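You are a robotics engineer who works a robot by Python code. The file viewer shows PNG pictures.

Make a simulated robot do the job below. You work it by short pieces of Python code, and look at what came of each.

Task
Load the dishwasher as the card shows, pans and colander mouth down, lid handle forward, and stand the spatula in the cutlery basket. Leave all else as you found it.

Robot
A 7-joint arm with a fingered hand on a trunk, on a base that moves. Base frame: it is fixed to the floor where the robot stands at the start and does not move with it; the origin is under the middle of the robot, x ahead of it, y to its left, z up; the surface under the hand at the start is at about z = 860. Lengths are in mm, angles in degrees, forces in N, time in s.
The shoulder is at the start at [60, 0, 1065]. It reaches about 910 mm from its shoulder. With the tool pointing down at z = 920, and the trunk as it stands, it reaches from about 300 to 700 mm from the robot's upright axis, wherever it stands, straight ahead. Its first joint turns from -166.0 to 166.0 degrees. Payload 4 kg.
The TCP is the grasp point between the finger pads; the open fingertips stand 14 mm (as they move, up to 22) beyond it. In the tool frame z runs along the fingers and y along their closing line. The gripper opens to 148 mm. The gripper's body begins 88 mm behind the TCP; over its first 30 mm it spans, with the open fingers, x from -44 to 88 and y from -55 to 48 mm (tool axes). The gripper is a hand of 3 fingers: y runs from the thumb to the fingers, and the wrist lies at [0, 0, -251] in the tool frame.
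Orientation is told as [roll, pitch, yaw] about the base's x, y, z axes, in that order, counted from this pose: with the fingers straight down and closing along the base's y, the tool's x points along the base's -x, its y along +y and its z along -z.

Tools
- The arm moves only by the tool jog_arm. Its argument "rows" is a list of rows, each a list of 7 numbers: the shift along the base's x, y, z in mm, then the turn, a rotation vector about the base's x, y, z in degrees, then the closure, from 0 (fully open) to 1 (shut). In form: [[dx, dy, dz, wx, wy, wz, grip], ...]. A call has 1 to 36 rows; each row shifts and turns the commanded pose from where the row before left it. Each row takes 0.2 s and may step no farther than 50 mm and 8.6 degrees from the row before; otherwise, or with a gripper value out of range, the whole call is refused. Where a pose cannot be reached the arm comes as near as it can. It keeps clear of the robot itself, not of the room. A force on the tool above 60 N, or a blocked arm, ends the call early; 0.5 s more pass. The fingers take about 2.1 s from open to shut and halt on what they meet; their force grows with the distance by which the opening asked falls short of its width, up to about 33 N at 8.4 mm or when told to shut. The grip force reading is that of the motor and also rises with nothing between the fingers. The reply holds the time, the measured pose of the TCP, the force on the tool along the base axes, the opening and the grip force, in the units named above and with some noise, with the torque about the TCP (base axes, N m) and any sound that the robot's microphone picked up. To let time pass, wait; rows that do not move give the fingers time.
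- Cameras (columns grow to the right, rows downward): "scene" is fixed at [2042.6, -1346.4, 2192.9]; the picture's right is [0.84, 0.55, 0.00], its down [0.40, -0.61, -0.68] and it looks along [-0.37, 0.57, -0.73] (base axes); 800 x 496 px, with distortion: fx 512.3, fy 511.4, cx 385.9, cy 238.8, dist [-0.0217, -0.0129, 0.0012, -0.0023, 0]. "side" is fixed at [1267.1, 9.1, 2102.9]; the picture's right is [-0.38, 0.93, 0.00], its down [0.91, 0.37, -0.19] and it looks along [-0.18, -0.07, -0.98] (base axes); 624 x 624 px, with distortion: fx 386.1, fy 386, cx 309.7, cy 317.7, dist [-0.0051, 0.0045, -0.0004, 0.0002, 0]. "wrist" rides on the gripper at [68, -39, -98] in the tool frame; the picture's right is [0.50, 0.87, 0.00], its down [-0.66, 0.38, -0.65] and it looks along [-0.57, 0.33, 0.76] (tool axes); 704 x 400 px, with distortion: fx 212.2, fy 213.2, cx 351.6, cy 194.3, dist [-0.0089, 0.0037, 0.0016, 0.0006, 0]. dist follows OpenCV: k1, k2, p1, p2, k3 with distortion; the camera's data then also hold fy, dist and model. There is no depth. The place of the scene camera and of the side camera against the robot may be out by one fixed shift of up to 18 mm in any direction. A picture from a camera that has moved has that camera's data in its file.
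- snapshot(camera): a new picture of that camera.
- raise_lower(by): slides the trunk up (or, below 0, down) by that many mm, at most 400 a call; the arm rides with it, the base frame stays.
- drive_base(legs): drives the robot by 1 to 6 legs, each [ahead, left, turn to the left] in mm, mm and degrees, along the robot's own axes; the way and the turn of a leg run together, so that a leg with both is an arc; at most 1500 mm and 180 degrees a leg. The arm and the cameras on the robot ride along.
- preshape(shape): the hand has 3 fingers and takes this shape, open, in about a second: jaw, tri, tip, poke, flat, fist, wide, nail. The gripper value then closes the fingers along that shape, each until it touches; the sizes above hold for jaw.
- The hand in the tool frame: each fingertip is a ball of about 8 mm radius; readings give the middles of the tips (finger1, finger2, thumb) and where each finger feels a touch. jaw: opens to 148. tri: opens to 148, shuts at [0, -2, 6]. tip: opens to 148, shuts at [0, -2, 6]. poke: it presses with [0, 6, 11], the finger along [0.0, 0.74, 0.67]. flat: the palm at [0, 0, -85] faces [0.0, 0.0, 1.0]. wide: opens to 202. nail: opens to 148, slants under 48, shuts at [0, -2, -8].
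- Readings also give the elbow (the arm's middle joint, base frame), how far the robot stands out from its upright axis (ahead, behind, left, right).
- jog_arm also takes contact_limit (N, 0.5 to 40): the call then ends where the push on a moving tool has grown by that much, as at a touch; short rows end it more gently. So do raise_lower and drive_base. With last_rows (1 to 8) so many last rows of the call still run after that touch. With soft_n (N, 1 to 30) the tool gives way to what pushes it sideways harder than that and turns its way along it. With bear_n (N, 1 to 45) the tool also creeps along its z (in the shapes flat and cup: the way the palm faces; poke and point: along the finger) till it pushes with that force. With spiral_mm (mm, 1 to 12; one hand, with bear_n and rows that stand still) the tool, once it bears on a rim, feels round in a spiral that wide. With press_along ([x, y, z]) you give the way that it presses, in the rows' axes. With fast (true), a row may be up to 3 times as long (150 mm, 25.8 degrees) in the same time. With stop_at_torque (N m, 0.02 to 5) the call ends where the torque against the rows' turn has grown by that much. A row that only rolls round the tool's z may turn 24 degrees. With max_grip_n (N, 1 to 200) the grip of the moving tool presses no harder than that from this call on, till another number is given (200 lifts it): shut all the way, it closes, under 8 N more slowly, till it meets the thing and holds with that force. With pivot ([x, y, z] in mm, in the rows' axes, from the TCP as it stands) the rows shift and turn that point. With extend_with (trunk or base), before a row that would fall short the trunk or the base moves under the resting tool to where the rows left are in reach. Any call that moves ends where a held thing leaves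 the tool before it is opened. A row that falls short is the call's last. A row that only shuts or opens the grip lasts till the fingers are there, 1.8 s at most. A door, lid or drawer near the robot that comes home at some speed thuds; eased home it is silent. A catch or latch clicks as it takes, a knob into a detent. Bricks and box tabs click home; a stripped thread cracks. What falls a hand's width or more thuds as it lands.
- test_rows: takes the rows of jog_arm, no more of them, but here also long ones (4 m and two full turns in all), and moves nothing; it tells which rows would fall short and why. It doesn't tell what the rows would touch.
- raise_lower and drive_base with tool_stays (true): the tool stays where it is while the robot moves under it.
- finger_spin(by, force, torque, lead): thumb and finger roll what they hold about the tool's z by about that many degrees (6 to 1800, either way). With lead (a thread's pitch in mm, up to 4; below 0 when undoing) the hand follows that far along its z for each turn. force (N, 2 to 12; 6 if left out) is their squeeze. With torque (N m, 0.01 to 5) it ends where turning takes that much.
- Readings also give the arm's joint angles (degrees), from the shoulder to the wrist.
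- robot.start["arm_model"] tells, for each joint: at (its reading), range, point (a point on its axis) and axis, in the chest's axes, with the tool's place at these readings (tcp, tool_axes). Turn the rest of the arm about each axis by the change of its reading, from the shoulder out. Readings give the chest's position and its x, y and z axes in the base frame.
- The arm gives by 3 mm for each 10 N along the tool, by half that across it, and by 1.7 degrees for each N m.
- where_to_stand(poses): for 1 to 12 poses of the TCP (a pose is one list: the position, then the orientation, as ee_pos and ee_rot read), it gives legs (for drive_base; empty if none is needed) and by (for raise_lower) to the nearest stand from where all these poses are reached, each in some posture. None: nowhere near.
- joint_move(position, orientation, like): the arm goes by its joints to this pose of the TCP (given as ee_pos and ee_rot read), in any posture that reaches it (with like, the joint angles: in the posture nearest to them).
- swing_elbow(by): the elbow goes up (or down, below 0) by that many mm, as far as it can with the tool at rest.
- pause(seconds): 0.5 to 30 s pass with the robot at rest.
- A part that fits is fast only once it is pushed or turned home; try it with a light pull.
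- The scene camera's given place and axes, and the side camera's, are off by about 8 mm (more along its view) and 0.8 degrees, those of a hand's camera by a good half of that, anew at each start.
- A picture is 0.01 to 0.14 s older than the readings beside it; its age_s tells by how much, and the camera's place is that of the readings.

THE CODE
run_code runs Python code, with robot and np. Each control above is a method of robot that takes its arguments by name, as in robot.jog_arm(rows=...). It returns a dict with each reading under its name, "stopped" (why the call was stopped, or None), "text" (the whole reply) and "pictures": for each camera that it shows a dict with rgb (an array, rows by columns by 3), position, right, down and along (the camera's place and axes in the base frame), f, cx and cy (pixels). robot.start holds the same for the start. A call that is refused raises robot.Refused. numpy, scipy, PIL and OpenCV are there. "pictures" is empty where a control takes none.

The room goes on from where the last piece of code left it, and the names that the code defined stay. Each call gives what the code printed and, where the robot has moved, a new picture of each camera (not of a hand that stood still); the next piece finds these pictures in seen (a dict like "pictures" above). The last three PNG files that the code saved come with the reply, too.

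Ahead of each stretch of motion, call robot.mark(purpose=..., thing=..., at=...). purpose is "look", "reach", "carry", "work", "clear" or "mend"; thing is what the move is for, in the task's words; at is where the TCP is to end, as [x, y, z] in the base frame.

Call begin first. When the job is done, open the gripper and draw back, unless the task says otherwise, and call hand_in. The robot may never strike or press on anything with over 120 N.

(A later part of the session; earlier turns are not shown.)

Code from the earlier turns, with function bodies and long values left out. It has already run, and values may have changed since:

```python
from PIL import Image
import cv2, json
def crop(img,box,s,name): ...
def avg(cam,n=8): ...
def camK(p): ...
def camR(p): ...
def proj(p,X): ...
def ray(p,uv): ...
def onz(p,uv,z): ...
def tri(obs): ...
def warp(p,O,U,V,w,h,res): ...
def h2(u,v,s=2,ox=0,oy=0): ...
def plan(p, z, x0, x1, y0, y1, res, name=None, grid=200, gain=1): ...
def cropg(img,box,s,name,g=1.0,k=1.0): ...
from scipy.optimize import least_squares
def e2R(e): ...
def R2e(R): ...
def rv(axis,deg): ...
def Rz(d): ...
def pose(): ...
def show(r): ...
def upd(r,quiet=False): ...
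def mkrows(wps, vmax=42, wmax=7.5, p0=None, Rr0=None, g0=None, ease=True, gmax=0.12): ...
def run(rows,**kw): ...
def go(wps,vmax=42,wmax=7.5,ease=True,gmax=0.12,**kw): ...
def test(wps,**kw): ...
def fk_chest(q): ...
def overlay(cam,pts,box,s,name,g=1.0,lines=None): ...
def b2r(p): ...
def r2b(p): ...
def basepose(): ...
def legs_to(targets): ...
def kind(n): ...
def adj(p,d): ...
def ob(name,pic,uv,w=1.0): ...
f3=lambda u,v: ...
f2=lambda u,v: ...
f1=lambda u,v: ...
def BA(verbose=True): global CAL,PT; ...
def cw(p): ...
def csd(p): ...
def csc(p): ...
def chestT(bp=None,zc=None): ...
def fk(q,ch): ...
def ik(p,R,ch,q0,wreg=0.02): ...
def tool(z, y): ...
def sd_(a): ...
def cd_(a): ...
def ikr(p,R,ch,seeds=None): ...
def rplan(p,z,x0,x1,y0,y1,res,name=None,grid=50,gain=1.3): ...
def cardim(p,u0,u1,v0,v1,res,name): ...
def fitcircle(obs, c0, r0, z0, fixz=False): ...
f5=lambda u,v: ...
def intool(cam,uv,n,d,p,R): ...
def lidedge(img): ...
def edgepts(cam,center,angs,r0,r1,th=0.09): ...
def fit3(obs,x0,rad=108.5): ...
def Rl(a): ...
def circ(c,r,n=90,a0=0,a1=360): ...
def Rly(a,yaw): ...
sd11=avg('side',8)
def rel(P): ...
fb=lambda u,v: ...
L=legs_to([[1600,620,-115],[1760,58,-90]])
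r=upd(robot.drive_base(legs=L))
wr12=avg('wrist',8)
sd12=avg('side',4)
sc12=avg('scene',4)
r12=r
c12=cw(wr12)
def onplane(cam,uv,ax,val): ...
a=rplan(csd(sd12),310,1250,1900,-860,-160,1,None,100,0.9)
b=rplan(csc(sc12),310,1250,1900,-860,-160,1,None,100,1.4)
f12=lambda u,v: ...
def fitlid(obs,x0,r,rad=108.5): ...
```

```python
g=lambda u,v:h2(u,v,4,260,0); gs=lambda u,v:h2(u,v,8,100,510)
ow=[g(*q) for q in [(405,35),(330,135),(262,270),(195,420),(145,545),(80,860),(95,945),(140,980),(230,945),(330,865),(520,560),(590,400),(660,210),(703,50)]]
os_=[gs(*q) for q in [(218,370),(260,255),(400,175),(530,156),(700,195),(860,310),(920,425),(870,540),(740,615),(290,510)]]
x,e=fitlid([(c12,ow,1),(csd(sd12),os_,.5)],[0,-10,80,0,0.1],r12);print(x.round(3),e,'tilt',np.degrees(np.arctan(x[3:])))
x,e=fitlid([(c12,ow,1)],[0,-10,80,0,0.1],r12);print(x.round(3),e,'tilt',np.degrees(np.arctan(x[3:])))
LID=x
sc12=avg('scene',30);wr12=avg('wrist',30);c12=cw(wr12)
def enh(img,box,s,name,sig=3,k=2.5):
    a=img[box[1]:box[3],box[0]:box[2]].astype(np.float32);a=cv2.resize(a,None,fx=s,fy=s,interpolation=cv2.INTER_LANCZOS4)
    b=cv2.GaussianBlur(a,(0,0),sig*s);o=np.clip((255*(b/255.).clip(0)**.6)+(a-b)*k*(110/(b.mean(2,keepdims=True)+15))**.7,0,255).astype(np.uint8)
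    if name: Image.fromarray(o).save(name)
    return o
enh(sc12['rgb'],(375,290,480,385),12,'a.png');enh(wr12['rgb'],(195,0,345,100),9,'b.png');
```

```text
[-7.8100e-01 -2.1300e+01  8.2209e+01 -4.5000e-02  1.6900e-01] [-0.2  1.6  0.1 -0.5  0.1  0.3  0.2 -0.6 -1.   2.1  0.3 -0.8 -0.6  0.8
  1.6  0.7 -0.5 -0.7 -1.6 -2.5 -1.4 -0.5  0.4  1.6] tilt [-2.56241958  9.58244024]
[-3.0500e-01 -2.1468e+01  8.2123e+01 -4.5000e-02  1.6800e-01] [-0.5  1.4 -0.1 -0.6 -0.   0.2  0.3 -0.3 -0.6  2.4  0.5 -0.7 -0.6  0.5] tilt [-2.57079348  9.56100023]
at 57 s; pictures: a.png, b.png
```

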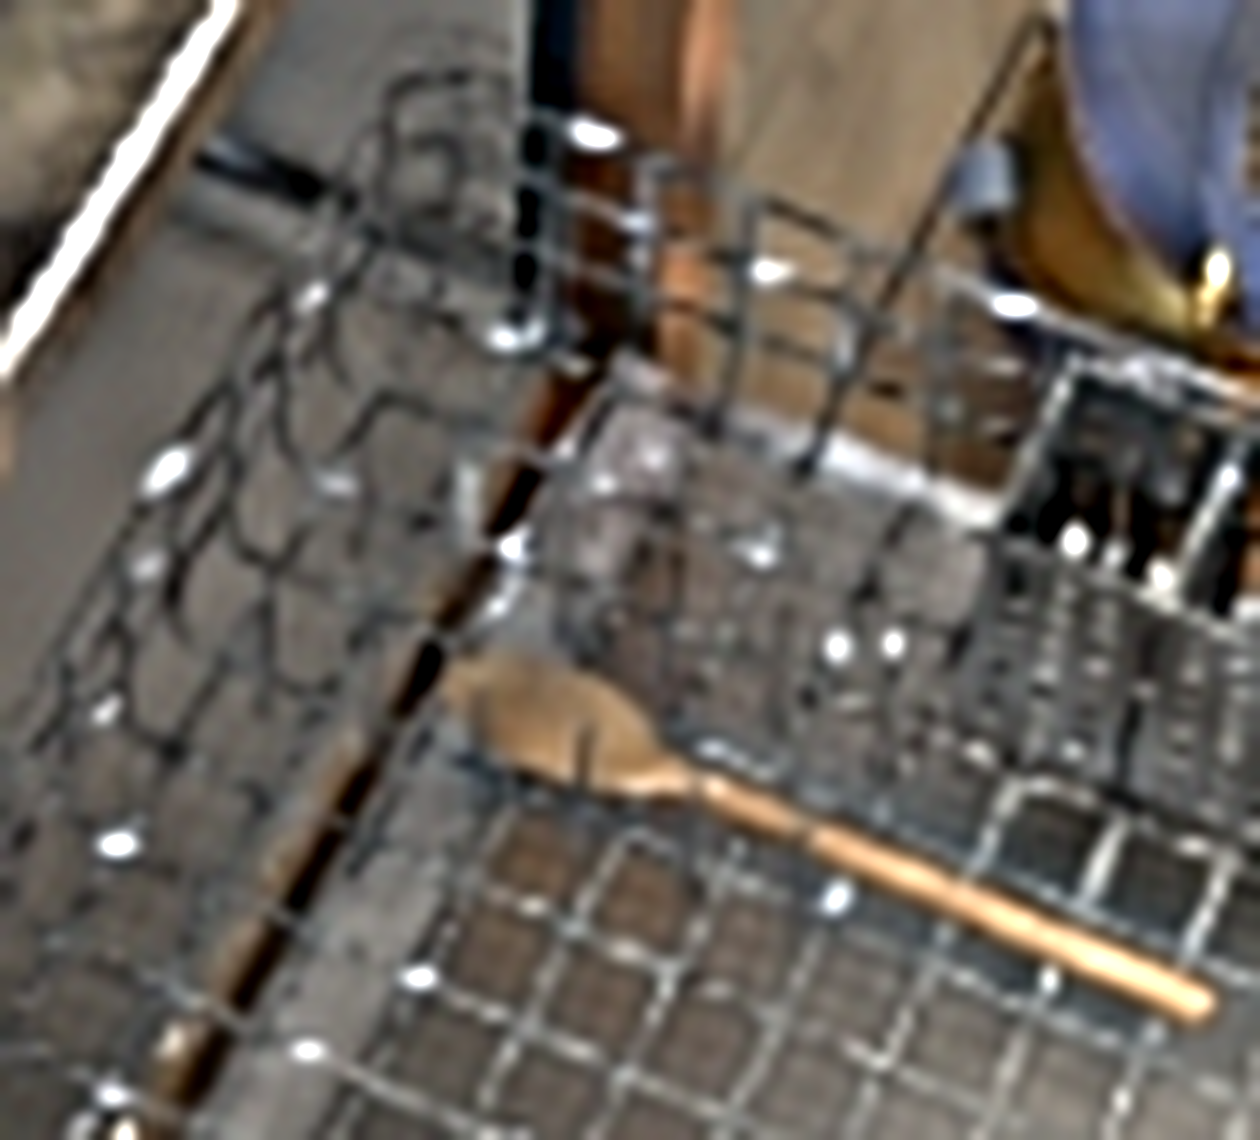

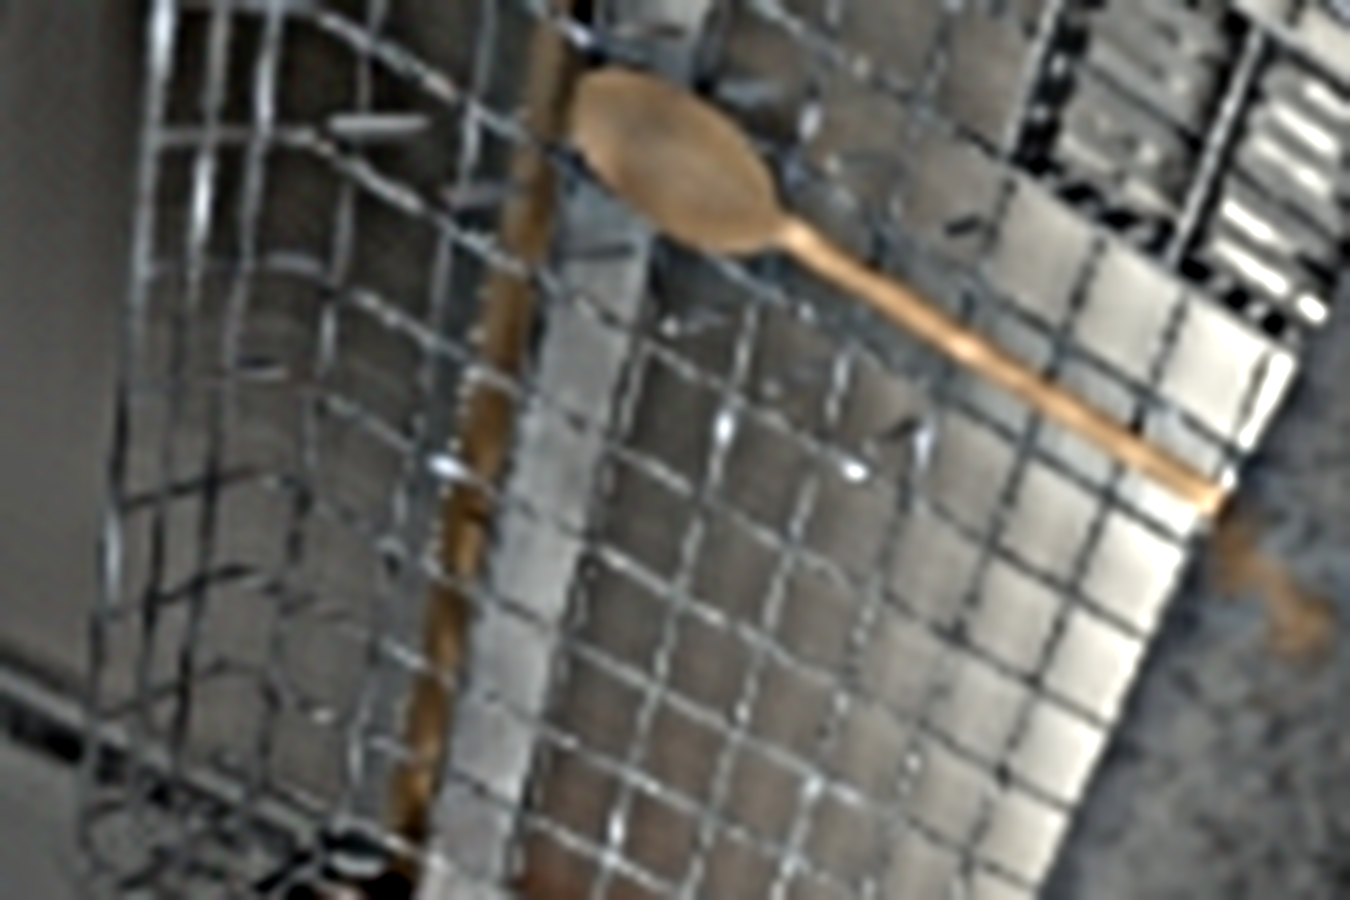

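```python
def Rb(b,yaw=2.6): return Rz(yaw)@tool([-sd_(b),0,-cd_(b)],[cd_(b),0,-sd_(b)])
tgt=r2b([1530,-394,520])
robot.mark(purpose='carry',thing='lid',at=tgt.tolist())
r=upd(robot.raise_lower(by=-400))
wps=[(r2b([1630,-385,640]),Rb(4),1),(tgt,Rb(8),1)]
test(wps)
r=go(wps,vmax=36)
wr13=avg('wrist',24);sd13=avg('side',4);sc13=avg('scene',8);r13=r;c13=cw(wr13)
enh(wr13['rgb'],(150,0,400,170),5.5,'a.png');
```

```text
t 62.4 stop: None pos [1776.8, -147.4, 726.5] rot [-0.1, 0.5, -84.8] F [-0.5, -0.2, -3.4] M [-0.02, -0.05, 0.0] open 16.5 gf 23.3
  q [-21.8, -3.6, -20.4, 104.5, -1.3, 79.3, -88.3] elbow [1738.9, 174.9, 1005.4] base [1737.8, 251.3, -84.7] trunk [-100.0, 490.0]
   {'touch': [None, None, [0.2, -11.8, 5.4]], 'stops so far': 1}
9 rows
every row is in reach
fingertips at the last pose, as now bent (base frame): [[1568.0, -226.0, 516.0], [1570.0, -236.0, 516.0], [1546.0, -233.0, 517.0]]
t 64.9 stop: None pos [1562.8, -230.9, 519.5] rot [-7.8, -0.1, -81.4] F [-0.7, 0.2, -2.3] M [0.01, -0.08, 0.01] open 16.5 gf 22.0
  q [2.1, 27.4, -28.4, 106.6, 8.4, 45.1, -126.4] elbow [1738.1, 8.1, 947.8] base [1737.8, 251.3, -84.7] trunk [-100.0, 490.0]
   {'touch': [None, None, [-0.4, -12.4, 4.7]], "joints allow a turn about the tool's z of": [340.0, -100.0], 'stops so far': 1}
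at 65 s; pictures: scene, wrist, side, a.png
```

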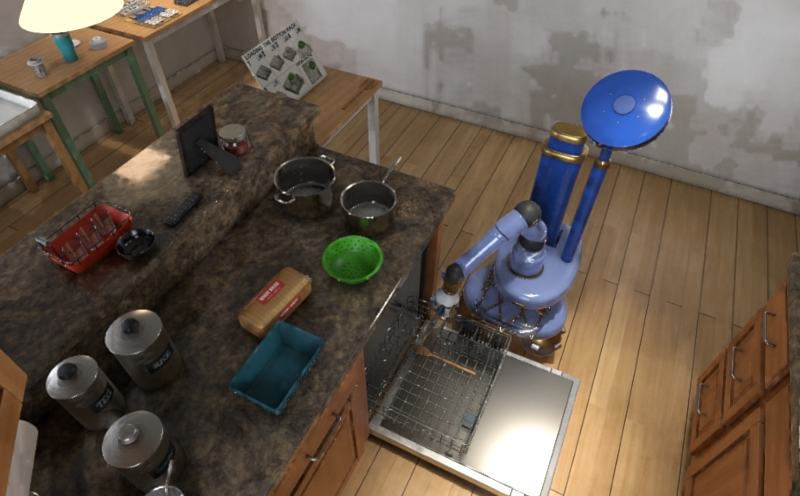

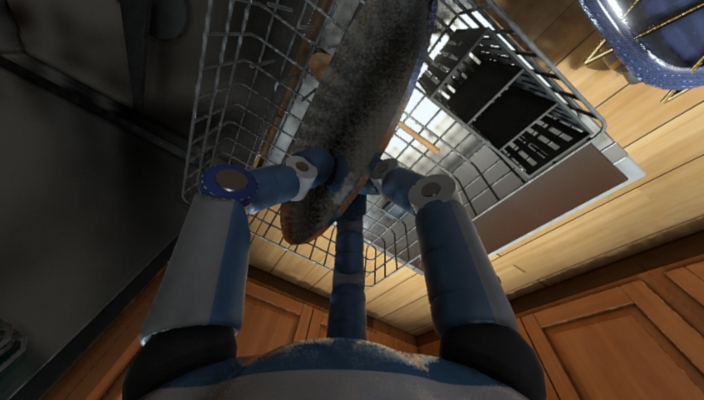

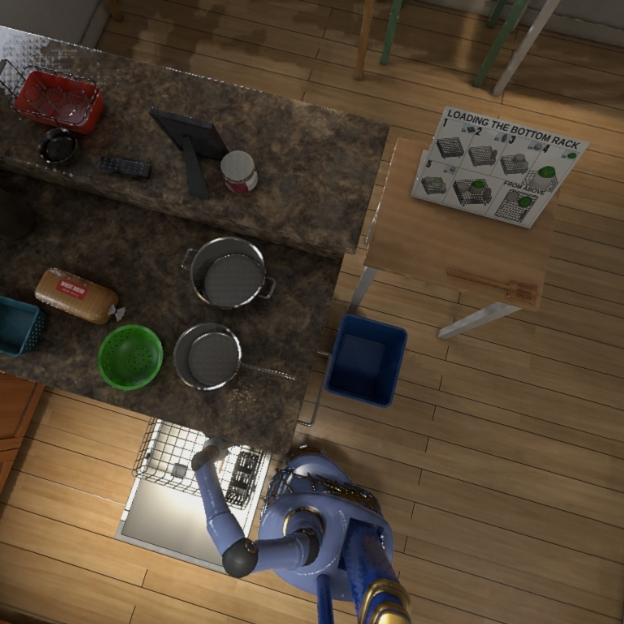

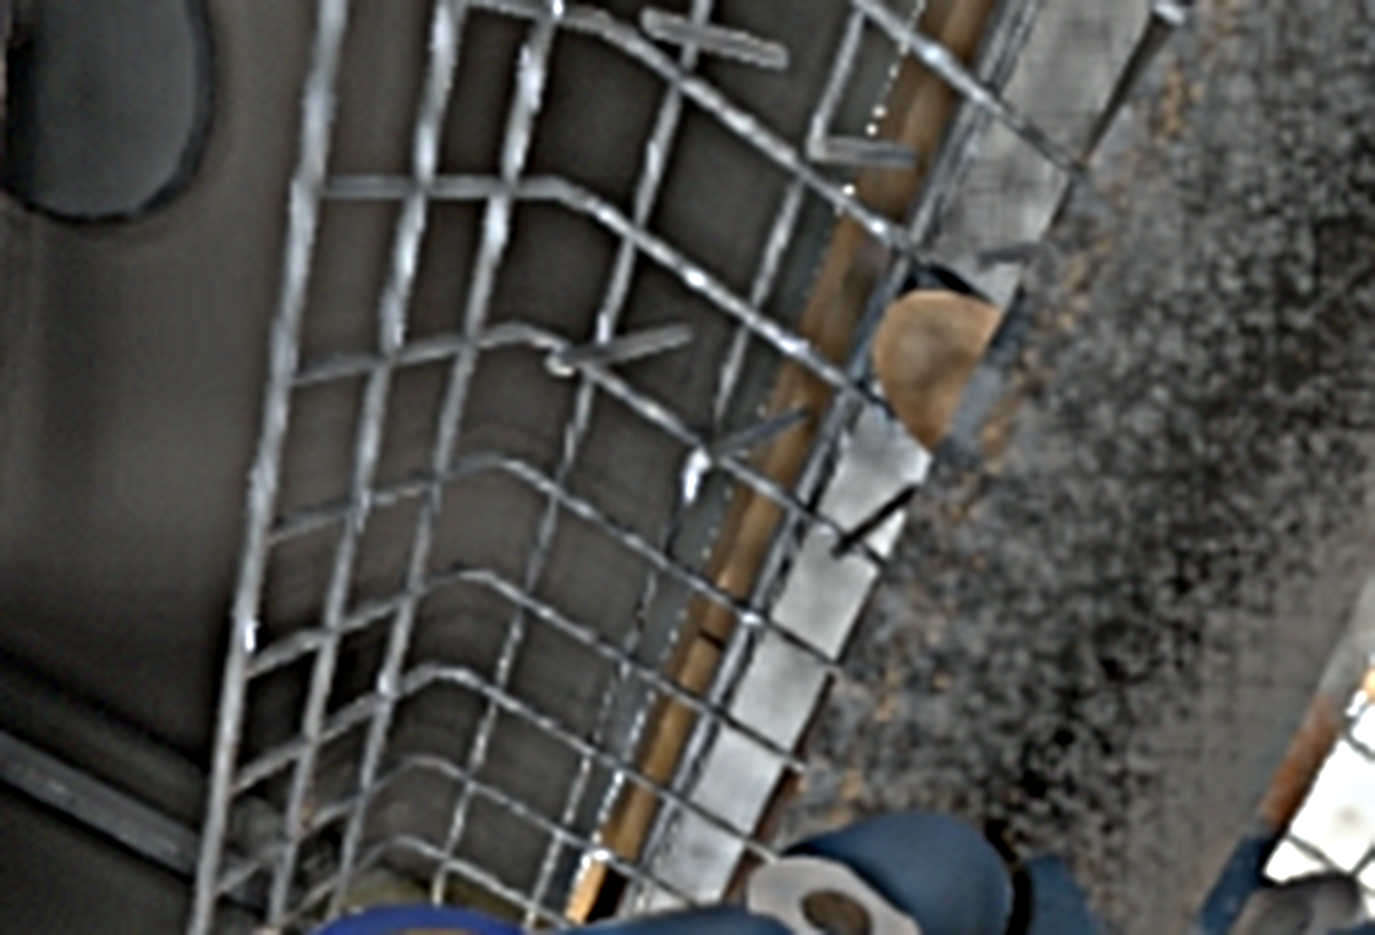

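```python
g13=lambda u,v:h2(u,v,5.5,150,0); g12=lambda u,v:h2(u,v,9,195,0)
for nm,a,b in [('B6 top',(555,365),(332,123)),('B6 base',(690,335),(430,124)),('B5 top',(705,460),(448,196)),('B5 base',(808,412),(525,190)),('B4 top',(838,550),(562,256)),('spoon tip',(878,335),(575,100)),('wall top x',(303,188),(150,140)),('wall bend',(555,187),(310,138))]:
    X,e=tri([(c13,g13(*a)),(c12,g12(*b))]);print(nm,b2r(X).round(1),e)
for z in (200,205):
  print(z,[onplane(c13,g13(*uv),2,z).tolist() for uv in [(785,55),(915,155),(690,335),(808,412),(915,490)]])
for z in (250,260,270,280):
  print(z,[onplane(c13,g13(*uv),2,z).tolist() for uv in [(648,22),(812,148),(985,260),(555,365),(705,460),(838,550)]])
rplan(c13,200,1250,1850,-820,-200,0.6,'a.png',50,1.9);rplan(c13,318,1250,1850,-820,-200,0.6,'b.png',50,1.9);
cropg(wr13['rgb'],(400,0,660,200),5,'c.png',1.9)
```

```text
B6 top [1366.9 -455.9  290. ] [2.3, 2.3]
B6 base [1375.  -450.2  224.1] [1.0, 1.0]
B5 top [1408.9 -455.8  289.3] [2.3, 2.3]
B5 base [1411.  -453.2  213.9] [2.5, 2.5]
B4 top [1452.9 -450.7  301.5] [0.6, 0.6]
spoon tip [1432.1 -410.1  256.5] [0.4, 0.4]
wall top x [1246.6 -509.   179.6] [16.1, 16.1]
wall bend [1199.9 -535.4  -91.4] [15.7, 15.7]
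200 [[1368.0, -377.0, 200.0], [1410.0, -377.0, 200.0], [1368.0, -457.0, 200.0], [1410.0, -456.0, 200.0], [1451.0, -457.0, 200.0]]
205 [[1369.0, -376.0, 205.0], [1411.0, -376.0, 205.0], [1370.0, -456.0, 205.0], [1411.0, -454.0, 205.0], [1451.0, -455.0, 205.0]]
250 [[1352.0, -384.0, 250.0], [1398.0, -384.0, 250.0], [1448.0, -380.0, 250.0], [1353.0, -472.0, 250.0], [1400.0, -470.0, 250.0], [1445.0, -470.0, 250.0]]
260 [[1356.0, -382.0, 260.0], [1401.0, -383.0, 260.0], [1449.0, -379.0, 260.0], [1357.0, -468.0, 260.0], [1403.0, -466.0, 260.0], [1447.0, -466.0, 260.0]]
270 [[1360.0, -381.0, 270.0], [1403.0, -381.0, 270.0], [1451.0, -377.0, 270.0], [1361.0, -464.0, 270.0], [1406.0, -462.0, 270.0], [1448.0, -462.0, 270.0]]
280 [[1364.0, -379.0, 280.0], [1406.0, -380.0, 280.0], [1452.0, -376.0, 280.0], [1365.0, -460.0, 280.0], [1409.0, -459.0, 280.0], [1450.0, -459.0, 280.0]]
at 65 s; pictures: a.png, b.png, c.png
```

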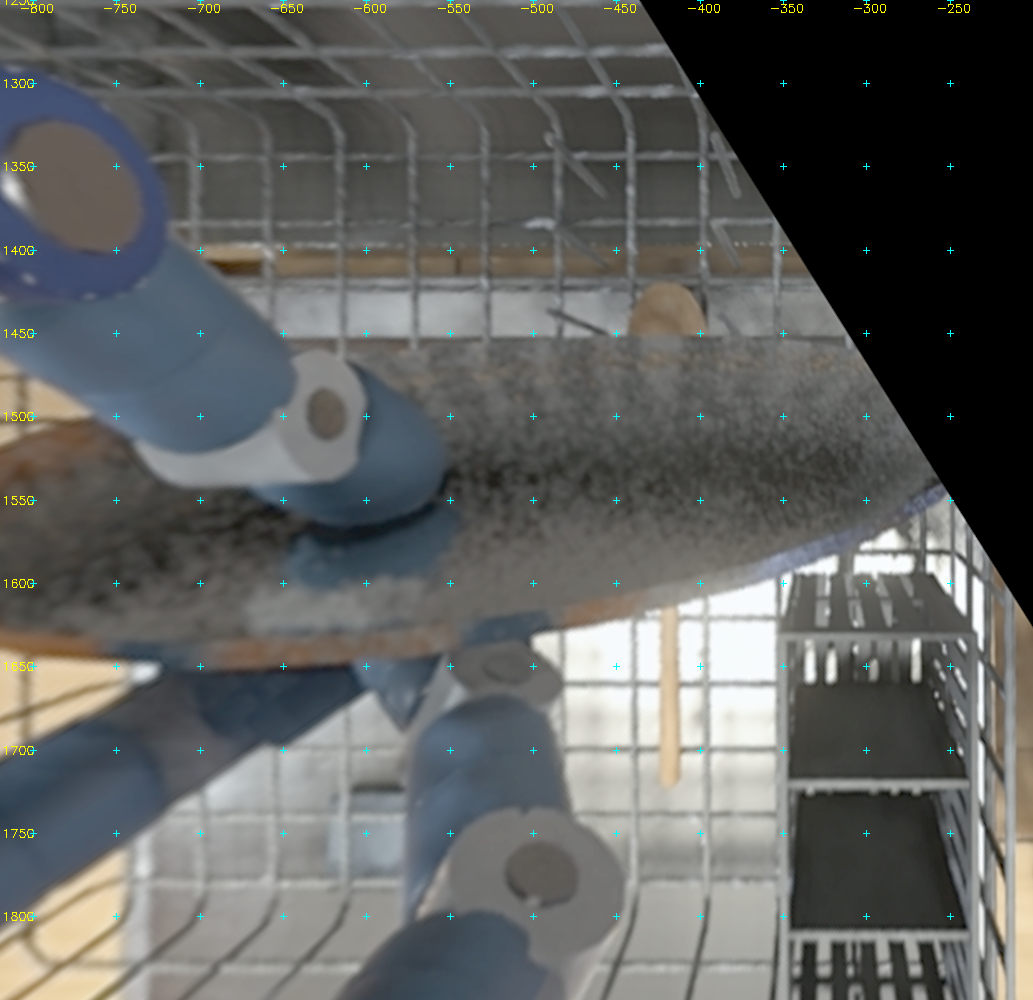

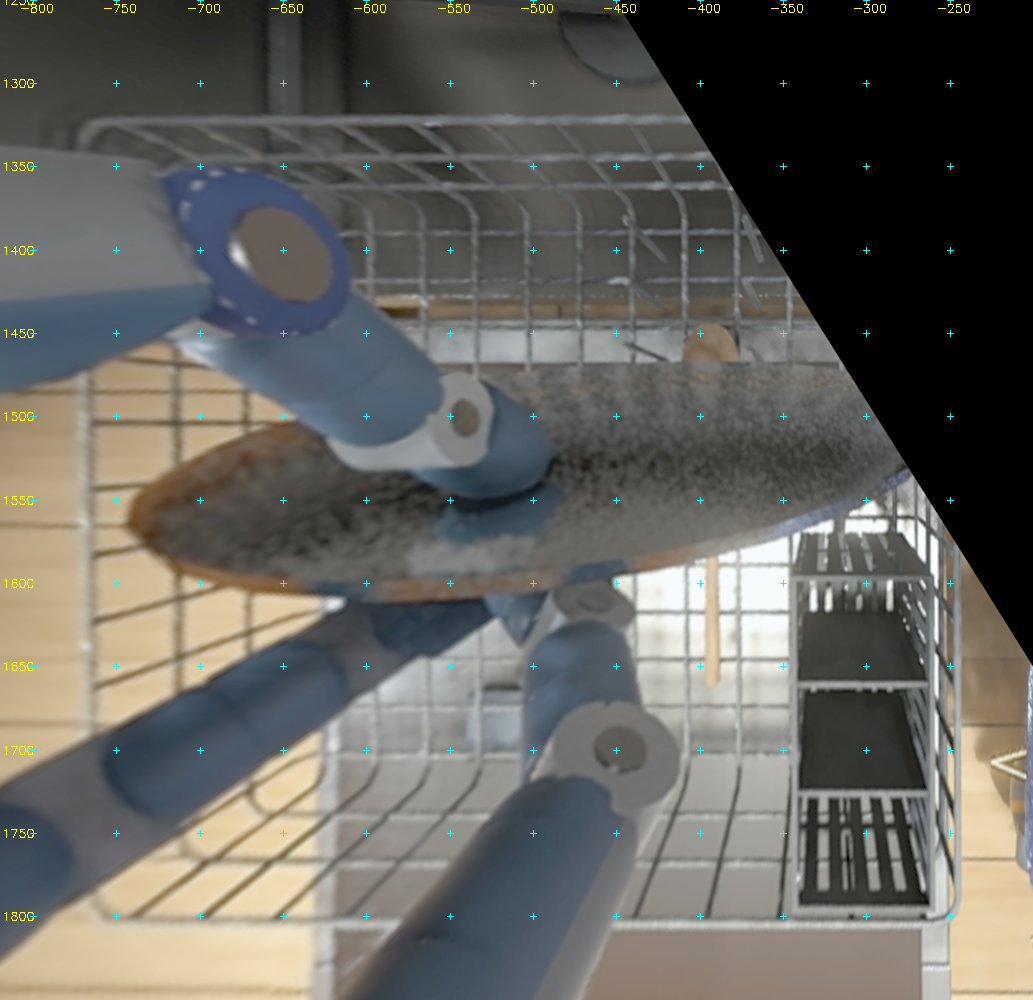

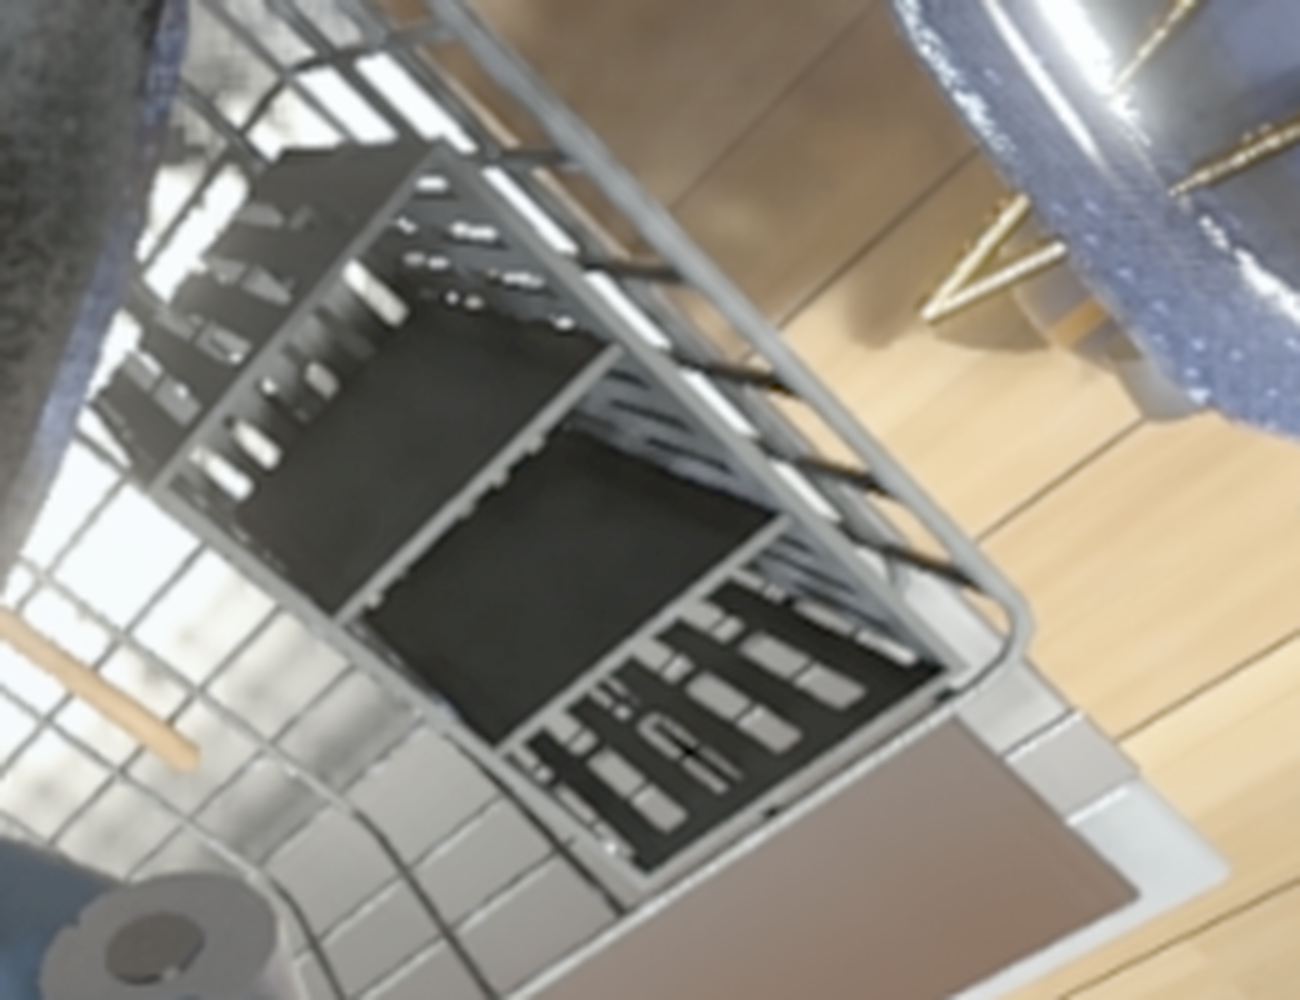

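```python
def lidpts(x,p,R,rad=108.5,n_=120):
    n=np.array([x[3],1.,x[4]]);n/=np.linalg.norm(n);a=np.cross(n,[0,0,1]);a/=np.linalg.norm(a);b=np.cross(n,a);t=np.linspace(0,2*np.pi,n_)
    return p+(x[:3]+rad*(np.outer(np.cos(t),a)+np.outer(np.sin(t),b)))@R.T
ow13=[g13(*q) for q in [(1150,60),(1085,175),(1020,290),(935,455),(880,570),(838,680),(800,770)]]+ow[5:]
x,e=fitlid([(c13,ow13,1)],LID,r13);print(x.round(3),e,'tilt',np.degrees(np.arctan(x[3:])))
LID8=x
x13=LID8+(LID8-LID)*5/8
P=b2r(lidpts(x13,np.zeros(3),Rb(13)));lo=P[np.argmin(P[:,2])];print('bottom rel TCP',lo.round(1),'centre',P.mean(0).round(1))
T1=np.array([1384,-391,300])-lo;T1[1]=-391-P.mean(0)[1];print(T1)
robot.mark(purpose='carry',thing='lid',at=r2b(T1).tolist())
r=go([(r2b(T1),Rb(13),1)],vmax=22)
wr14=avg('wrist',12);sc14=avg('scene',8);r14=r;c14=cw(wr14)
p,R=pose()
TIN=[r2b([[X,Y,200],[X,Y,285]]) for X in (1368,1410) for Y in (-377,-457)]
overlay(c14,None,(200,0,460,260),4,'a.png',2.0,lines=TIN+[lidpts(x13,p,R)])
overlay(csc(sc14),None,(380,260,480,370),10,'b.png',1.6,lines=TIN+[lidpts(x13,p,R)]);
```

```text
[-1.8130e+00 -1.8627e+01  8.2081e+01 -4.6000e-02  1.6300e-01] [ 1.4 -0.2 -0.6 -0.6 -0.1 -0.5  0.5  0.6  0.3 -0.5 -0.5  2.7  0.8 -0.5
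 -0.7  0.3] tilt [-2.63555285  9.27526701]
bottom rel TCP [ -75.5   -6.8 -176.7] centre [-34.7  -3.4 -76.2]
[1459.48674179 -387.56932059  476.67934746]
t 66.8 stop: None pos [1492.3, -233.7, 478.3] rot [-12.9, -0.1, -81.5] F [0.4, 0.1, -3.1] M [0.03, -0.09, 0.04] open 16.5 gf 22.3
  q [9.6, 34.9, -27.4, 104.2, 8.0, 36.6, -131.1] elbow [1712.3, -25.4, 923.0] base [1737.8, 251.3, -84.7] trunk [-100.0, 490.0]
   {'touch': [None, None, [-0.1, -11.8, 5.6]], "joints allow a turn about the tool's z of": [350.0, -90.0], 'stops so far': 1}
at 67 s; pictures: scene, wrist, side, a.png, b.png
```

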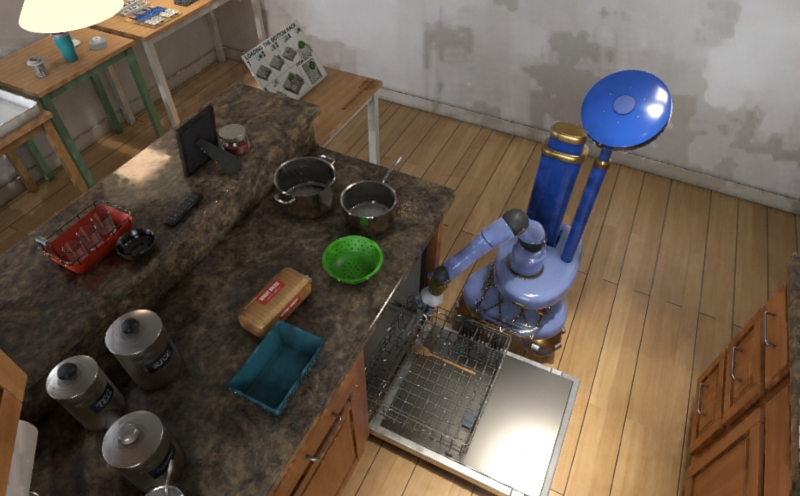

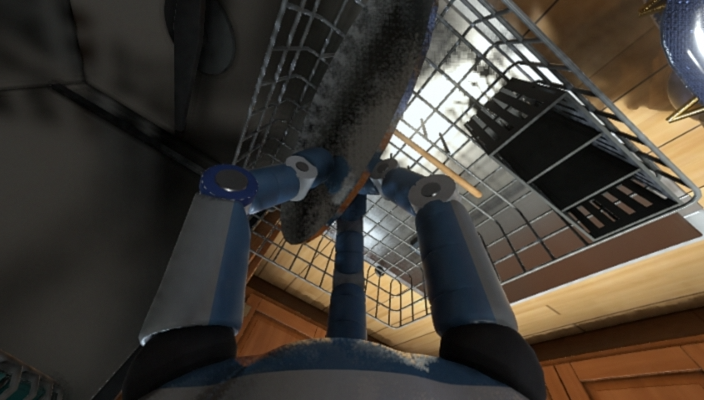

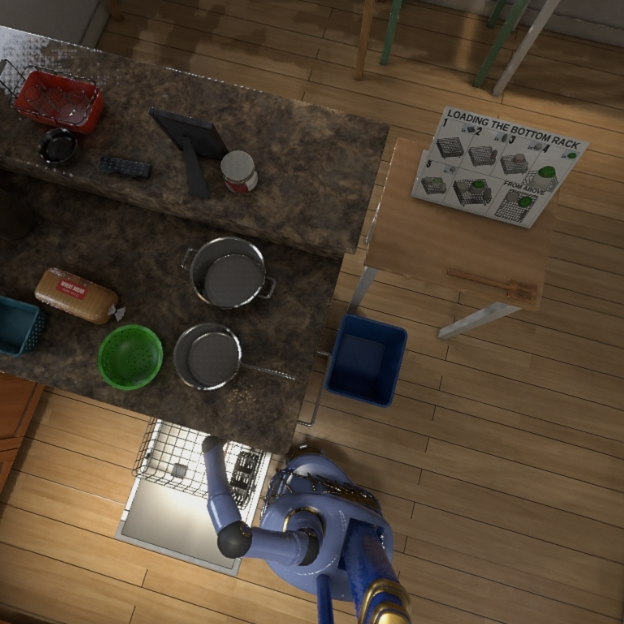

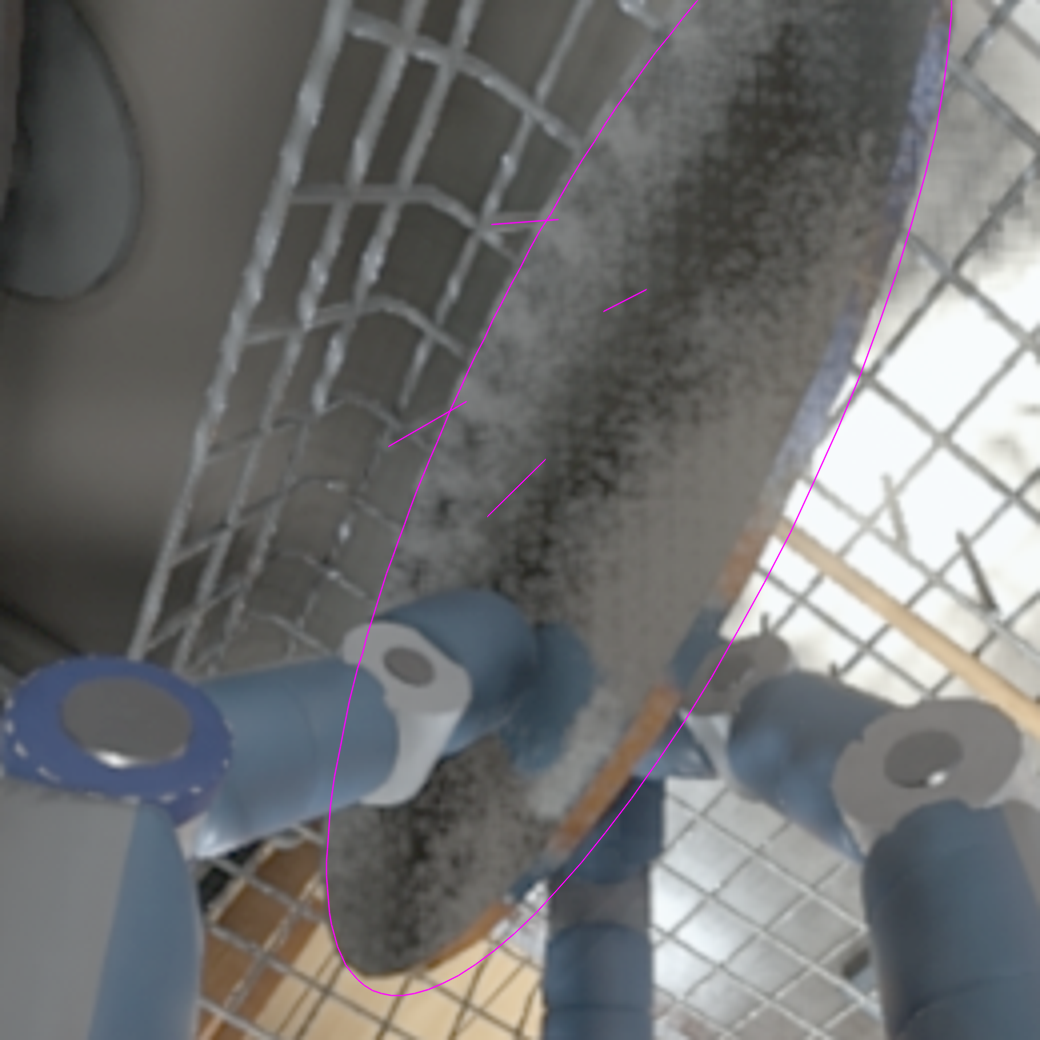

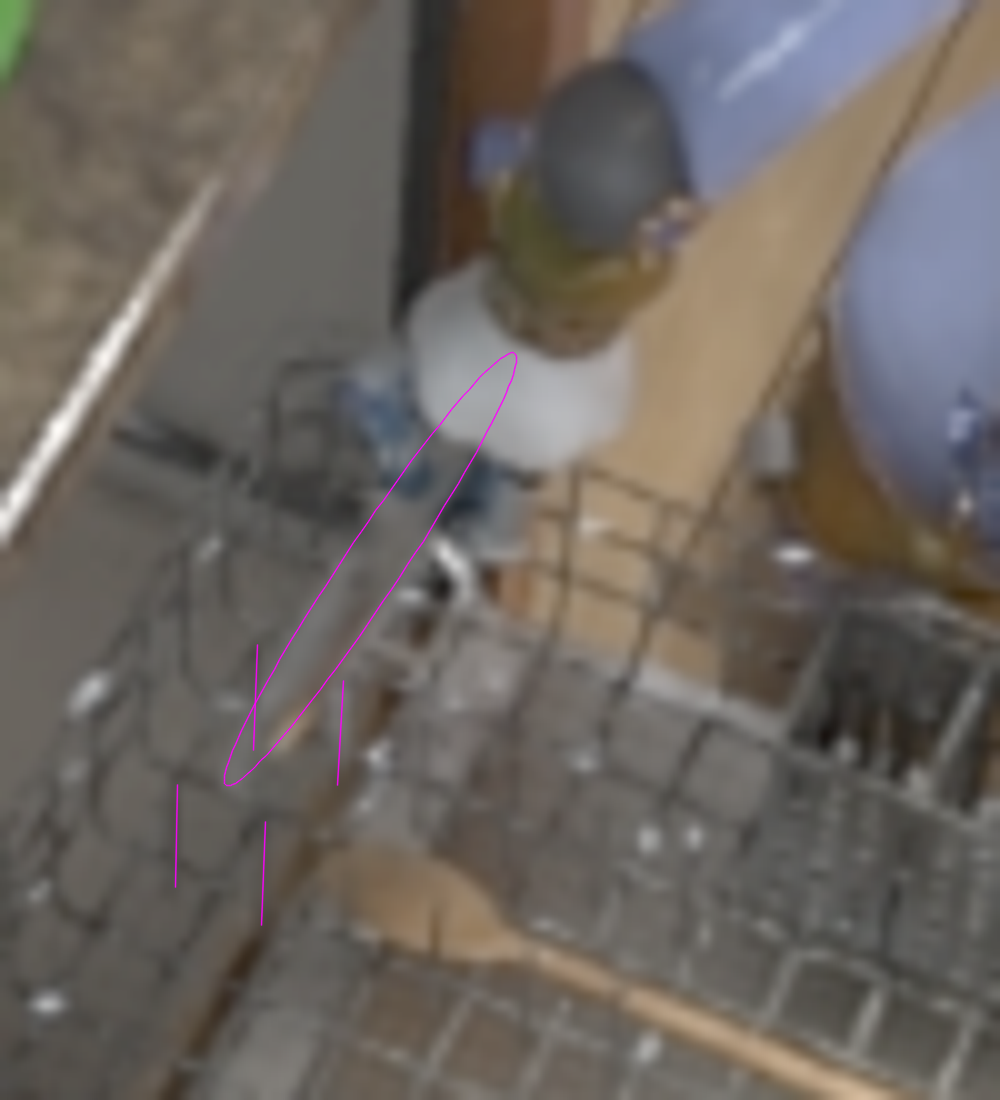

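```python
Y=-387.6
robot.mark(purpose='carry',thing='lid',at=r2b([1361,Y,390]).tolist())
wps=[(r2b([1459,Y,450]),Rb(13),1),(r2b([1422,Y,421]),Rb(13),1),(r2b([1386,Y,397]),Rb(13),1),(r2b([1361,Y,390]),Rb(13),1)]
r=go(wps,vmax=10,contact_limit=8,max_grip_n=12);print(b2r(r['ee_pos']),r['fingertips'])
wr15=avg('wrist',12);sc15=avg('scene',8);r15=r;c15=cw(wr15)
overlay(c15,None,(150,0,500,300),3.5,'a.png',2.2,lines=TIN)
overlay(csc(sc15),None,(370,260,470,370),10,'b.png',1.6,lines=TIN);
```

```text
t 73.1 stop: None pos [1394.1, -242.6, 391.4] rot [-13.2, 0.1, -81.4] F [1.6, -0.1, 3.8] M [0.01, -0.21, 0.0] open 15.2 gf 12.7
  q [25.3, 51.3, -21.3, 90.0, 11.9, 32.5, -140.7] elbow [1632.4, -72.6, 845.8] base [1737.8, 251.3, -84.7] trunk [-100.0, 490.0]
   {'touch': [[1.6, 4.5, 7.6], None, [0.9, -15.0, 6.8]], "joints allow a turn about the tool's z of": [350.0, -80.0], 'stops so far': 1}
[1361.10436914 -386.99414246  391.4       ] [[4.0, 7.0, 2.6], [-7.1, 5.3, 3.2], [-0.2, -20.0, 6.8]]
at 73 s; pictures: scene, wrist, side, a.png, b.png
```

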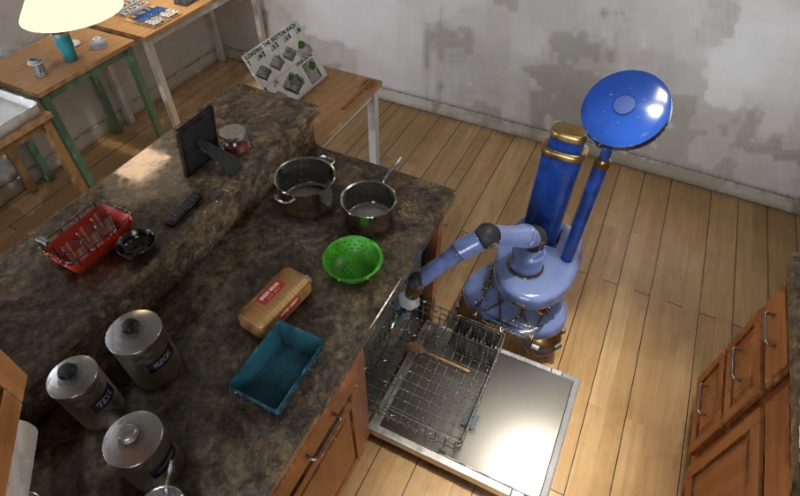

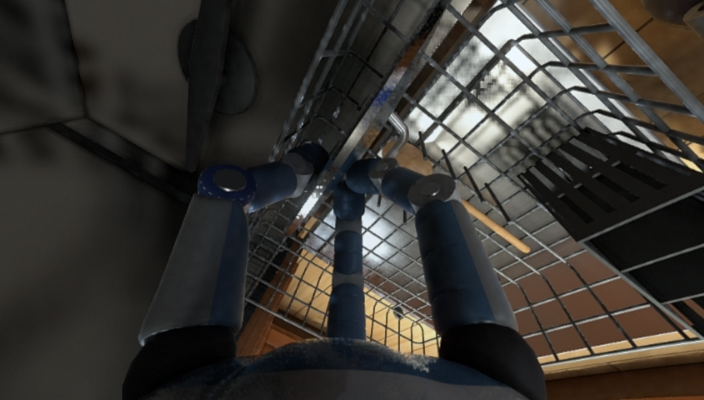

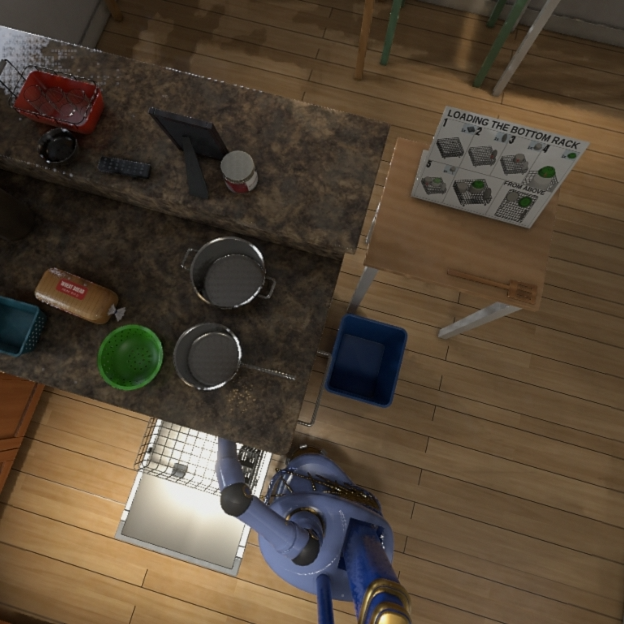

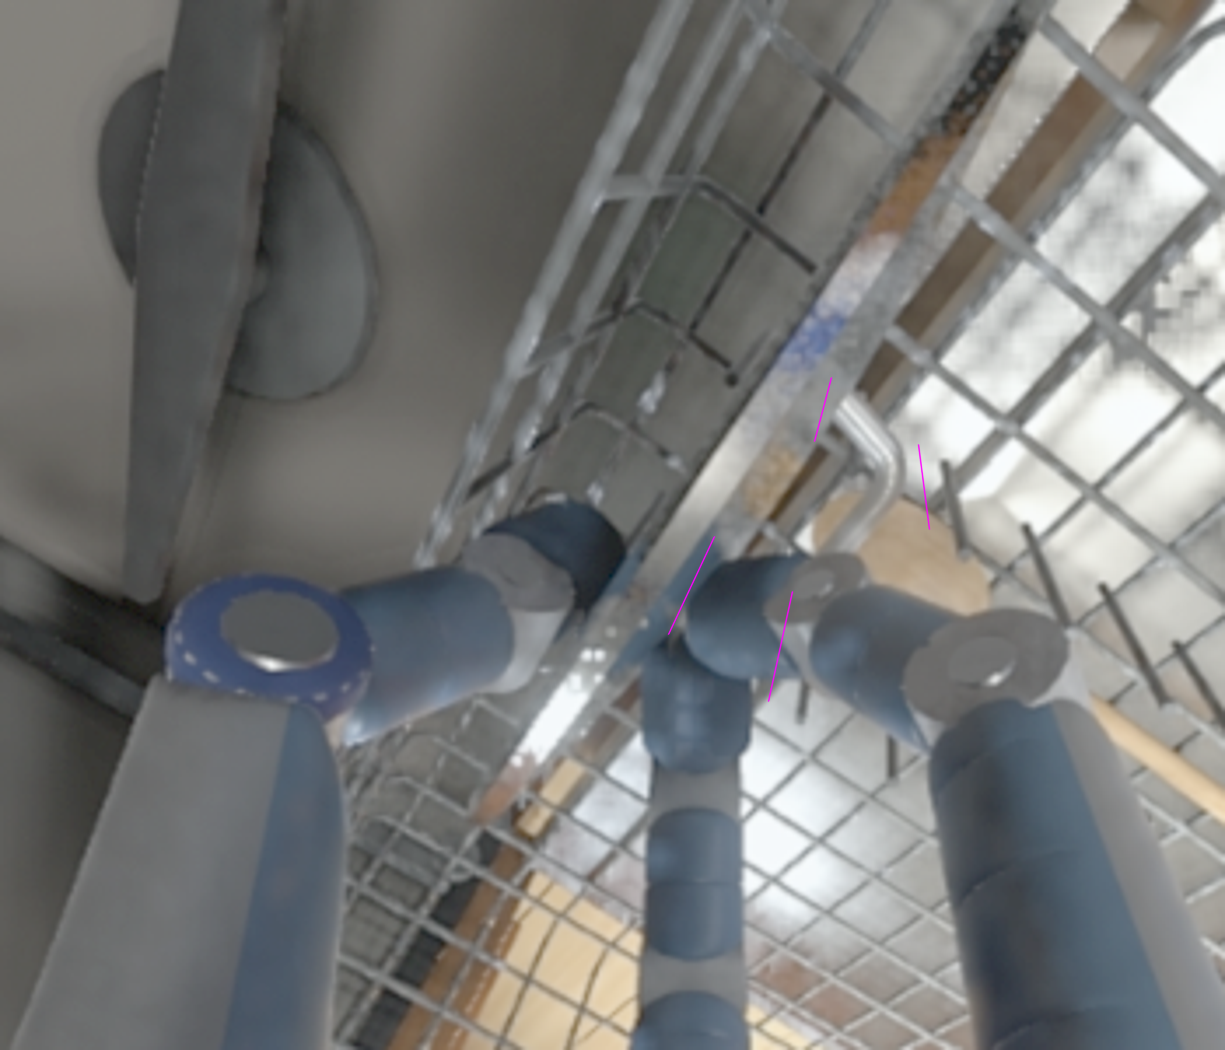

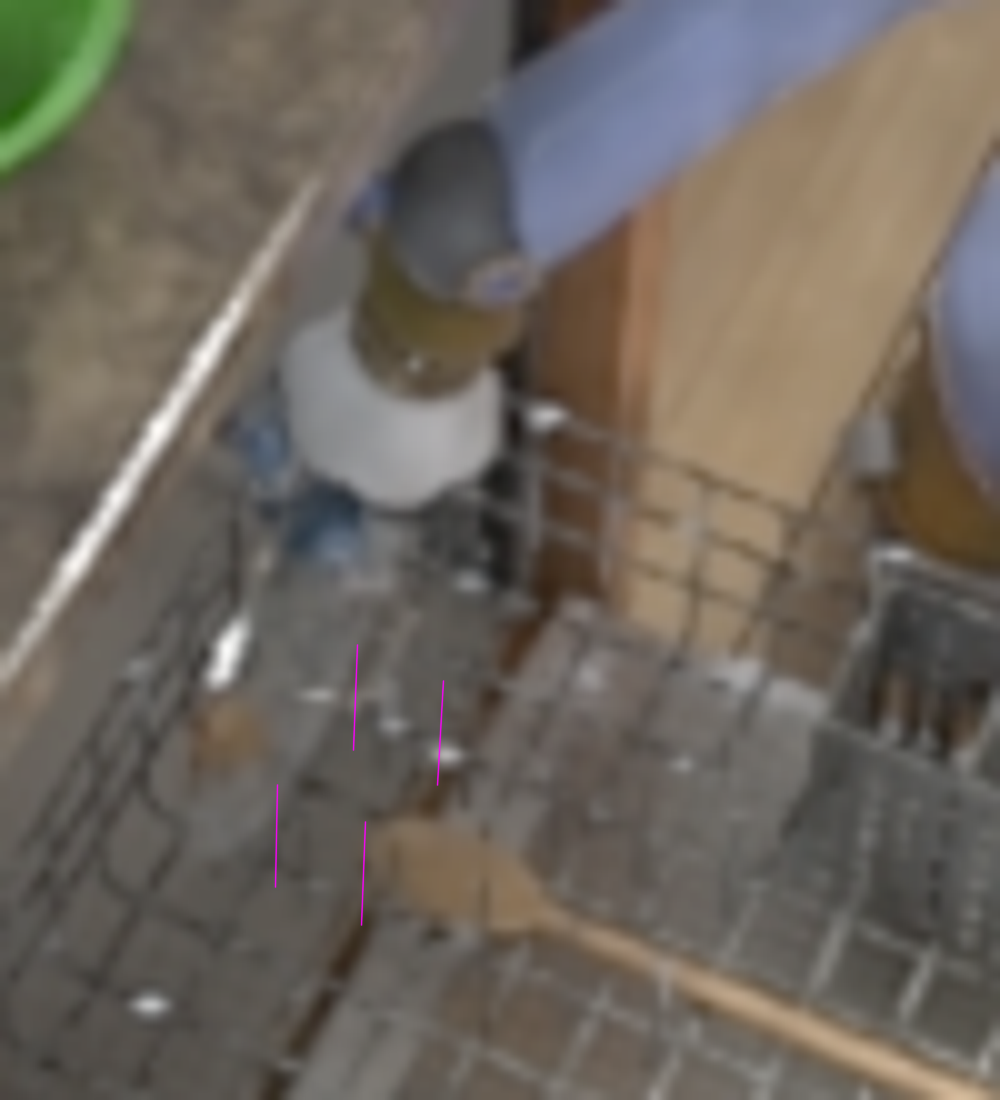

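```python
sd15=avg('side',6)
g15=lambda u,v:h2(u,v,3.5,150,0)
print('tine tops',[onplane(c15,g15(*uv),2,285).tolist() for uv in [(732,380),(963,550),(1066,622),(1166,700),(802,717),(893,778)]])
print('tine bases',[onplane(c15,g15(*uv),2,200).tolist() for uv in [(770,335),(945,462),(1026,526),(1103,585),(1177,645),(662,495)]])
print('back wall top',[onplane(c15,g15(*uv),2,318).tolist() for uv in [(675,10),(590,190),(515,365),(440,520)]])
o15=[g15(*q) for q in [(1015,10),(930,115),(850,225),(770,345),(700,455),(640,560),(560,660),(500,770),(480,815)]]
p,R=pose()
x,e=fitlid([(c15,o15,1)],[0,0,82,0,-.2],r15);print(x.round(3),e)
P=b2r(lidpts(x,p,R));print('bottom',P[np.argmin(P[:,2])].round(),'top',P[np.argmax(P[:,2])].round())
for nm,uv in [('handle corner',(893,460)),('handle foot',(838,398))]: print(nm,[onplane(c15,g15(*uv),2,z).tolist() for z in (300,310)])
a=rplan(csd(sd15),318,1500,1900,-860,-160,1,None,50,0.9);b=rplan(csd(sd11),318,1500,1900,-860,-160,1,None,50,0.9)
Image.fromarray(np.vstack([a,b])).save('b.png')
overlay(c15,None,(250,0,500,250),4.5,'a.png',2.2,lines=[lidpts(x,p,R)]);
```

```text
tine tops [[1340.0, -377.0, 285.0], [1422.0, -376.0, 285.0], [1461.0, -374.0, 285.0], [1503.0, -375.0, 285.0], [1423.0, -454.0, 285.0], [1464.0, -454.0, 285.0]]
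tine bases [[1341.0, -379.0, 200.0], [1423.0, -376.0, 200.0], [1464.0, -376.0, 200.0], [1506.0, -376.0, 200.0], [1548.0, -376.0, 200.0], [1340.0, -456.0, 200.0]]
back wall top [[1295.0, -321.0, 318.0], [1295.0, -355.0, 318.0], [1296.0, -396.0, 318.0], [1295.0, -447.0, 318.0]]
[  7.941 -14.111   4.064  -0.045  -0.248] [-0.2  0.6 -0.7 -0.4  0.5  0.8 -0.1  0.5 -1.9]
bottom [1347. -382.  282.] top [1345. -380.  499.]
handle corner [[1386.0, -365.0, 300.0], [1384.0, -362.0, 310.0]]
handle foot [[1365.0, -361.0, 300.0], [1364.0, -359.0, 310.0]]
at 73 s; pictures: b.png, a.png
```

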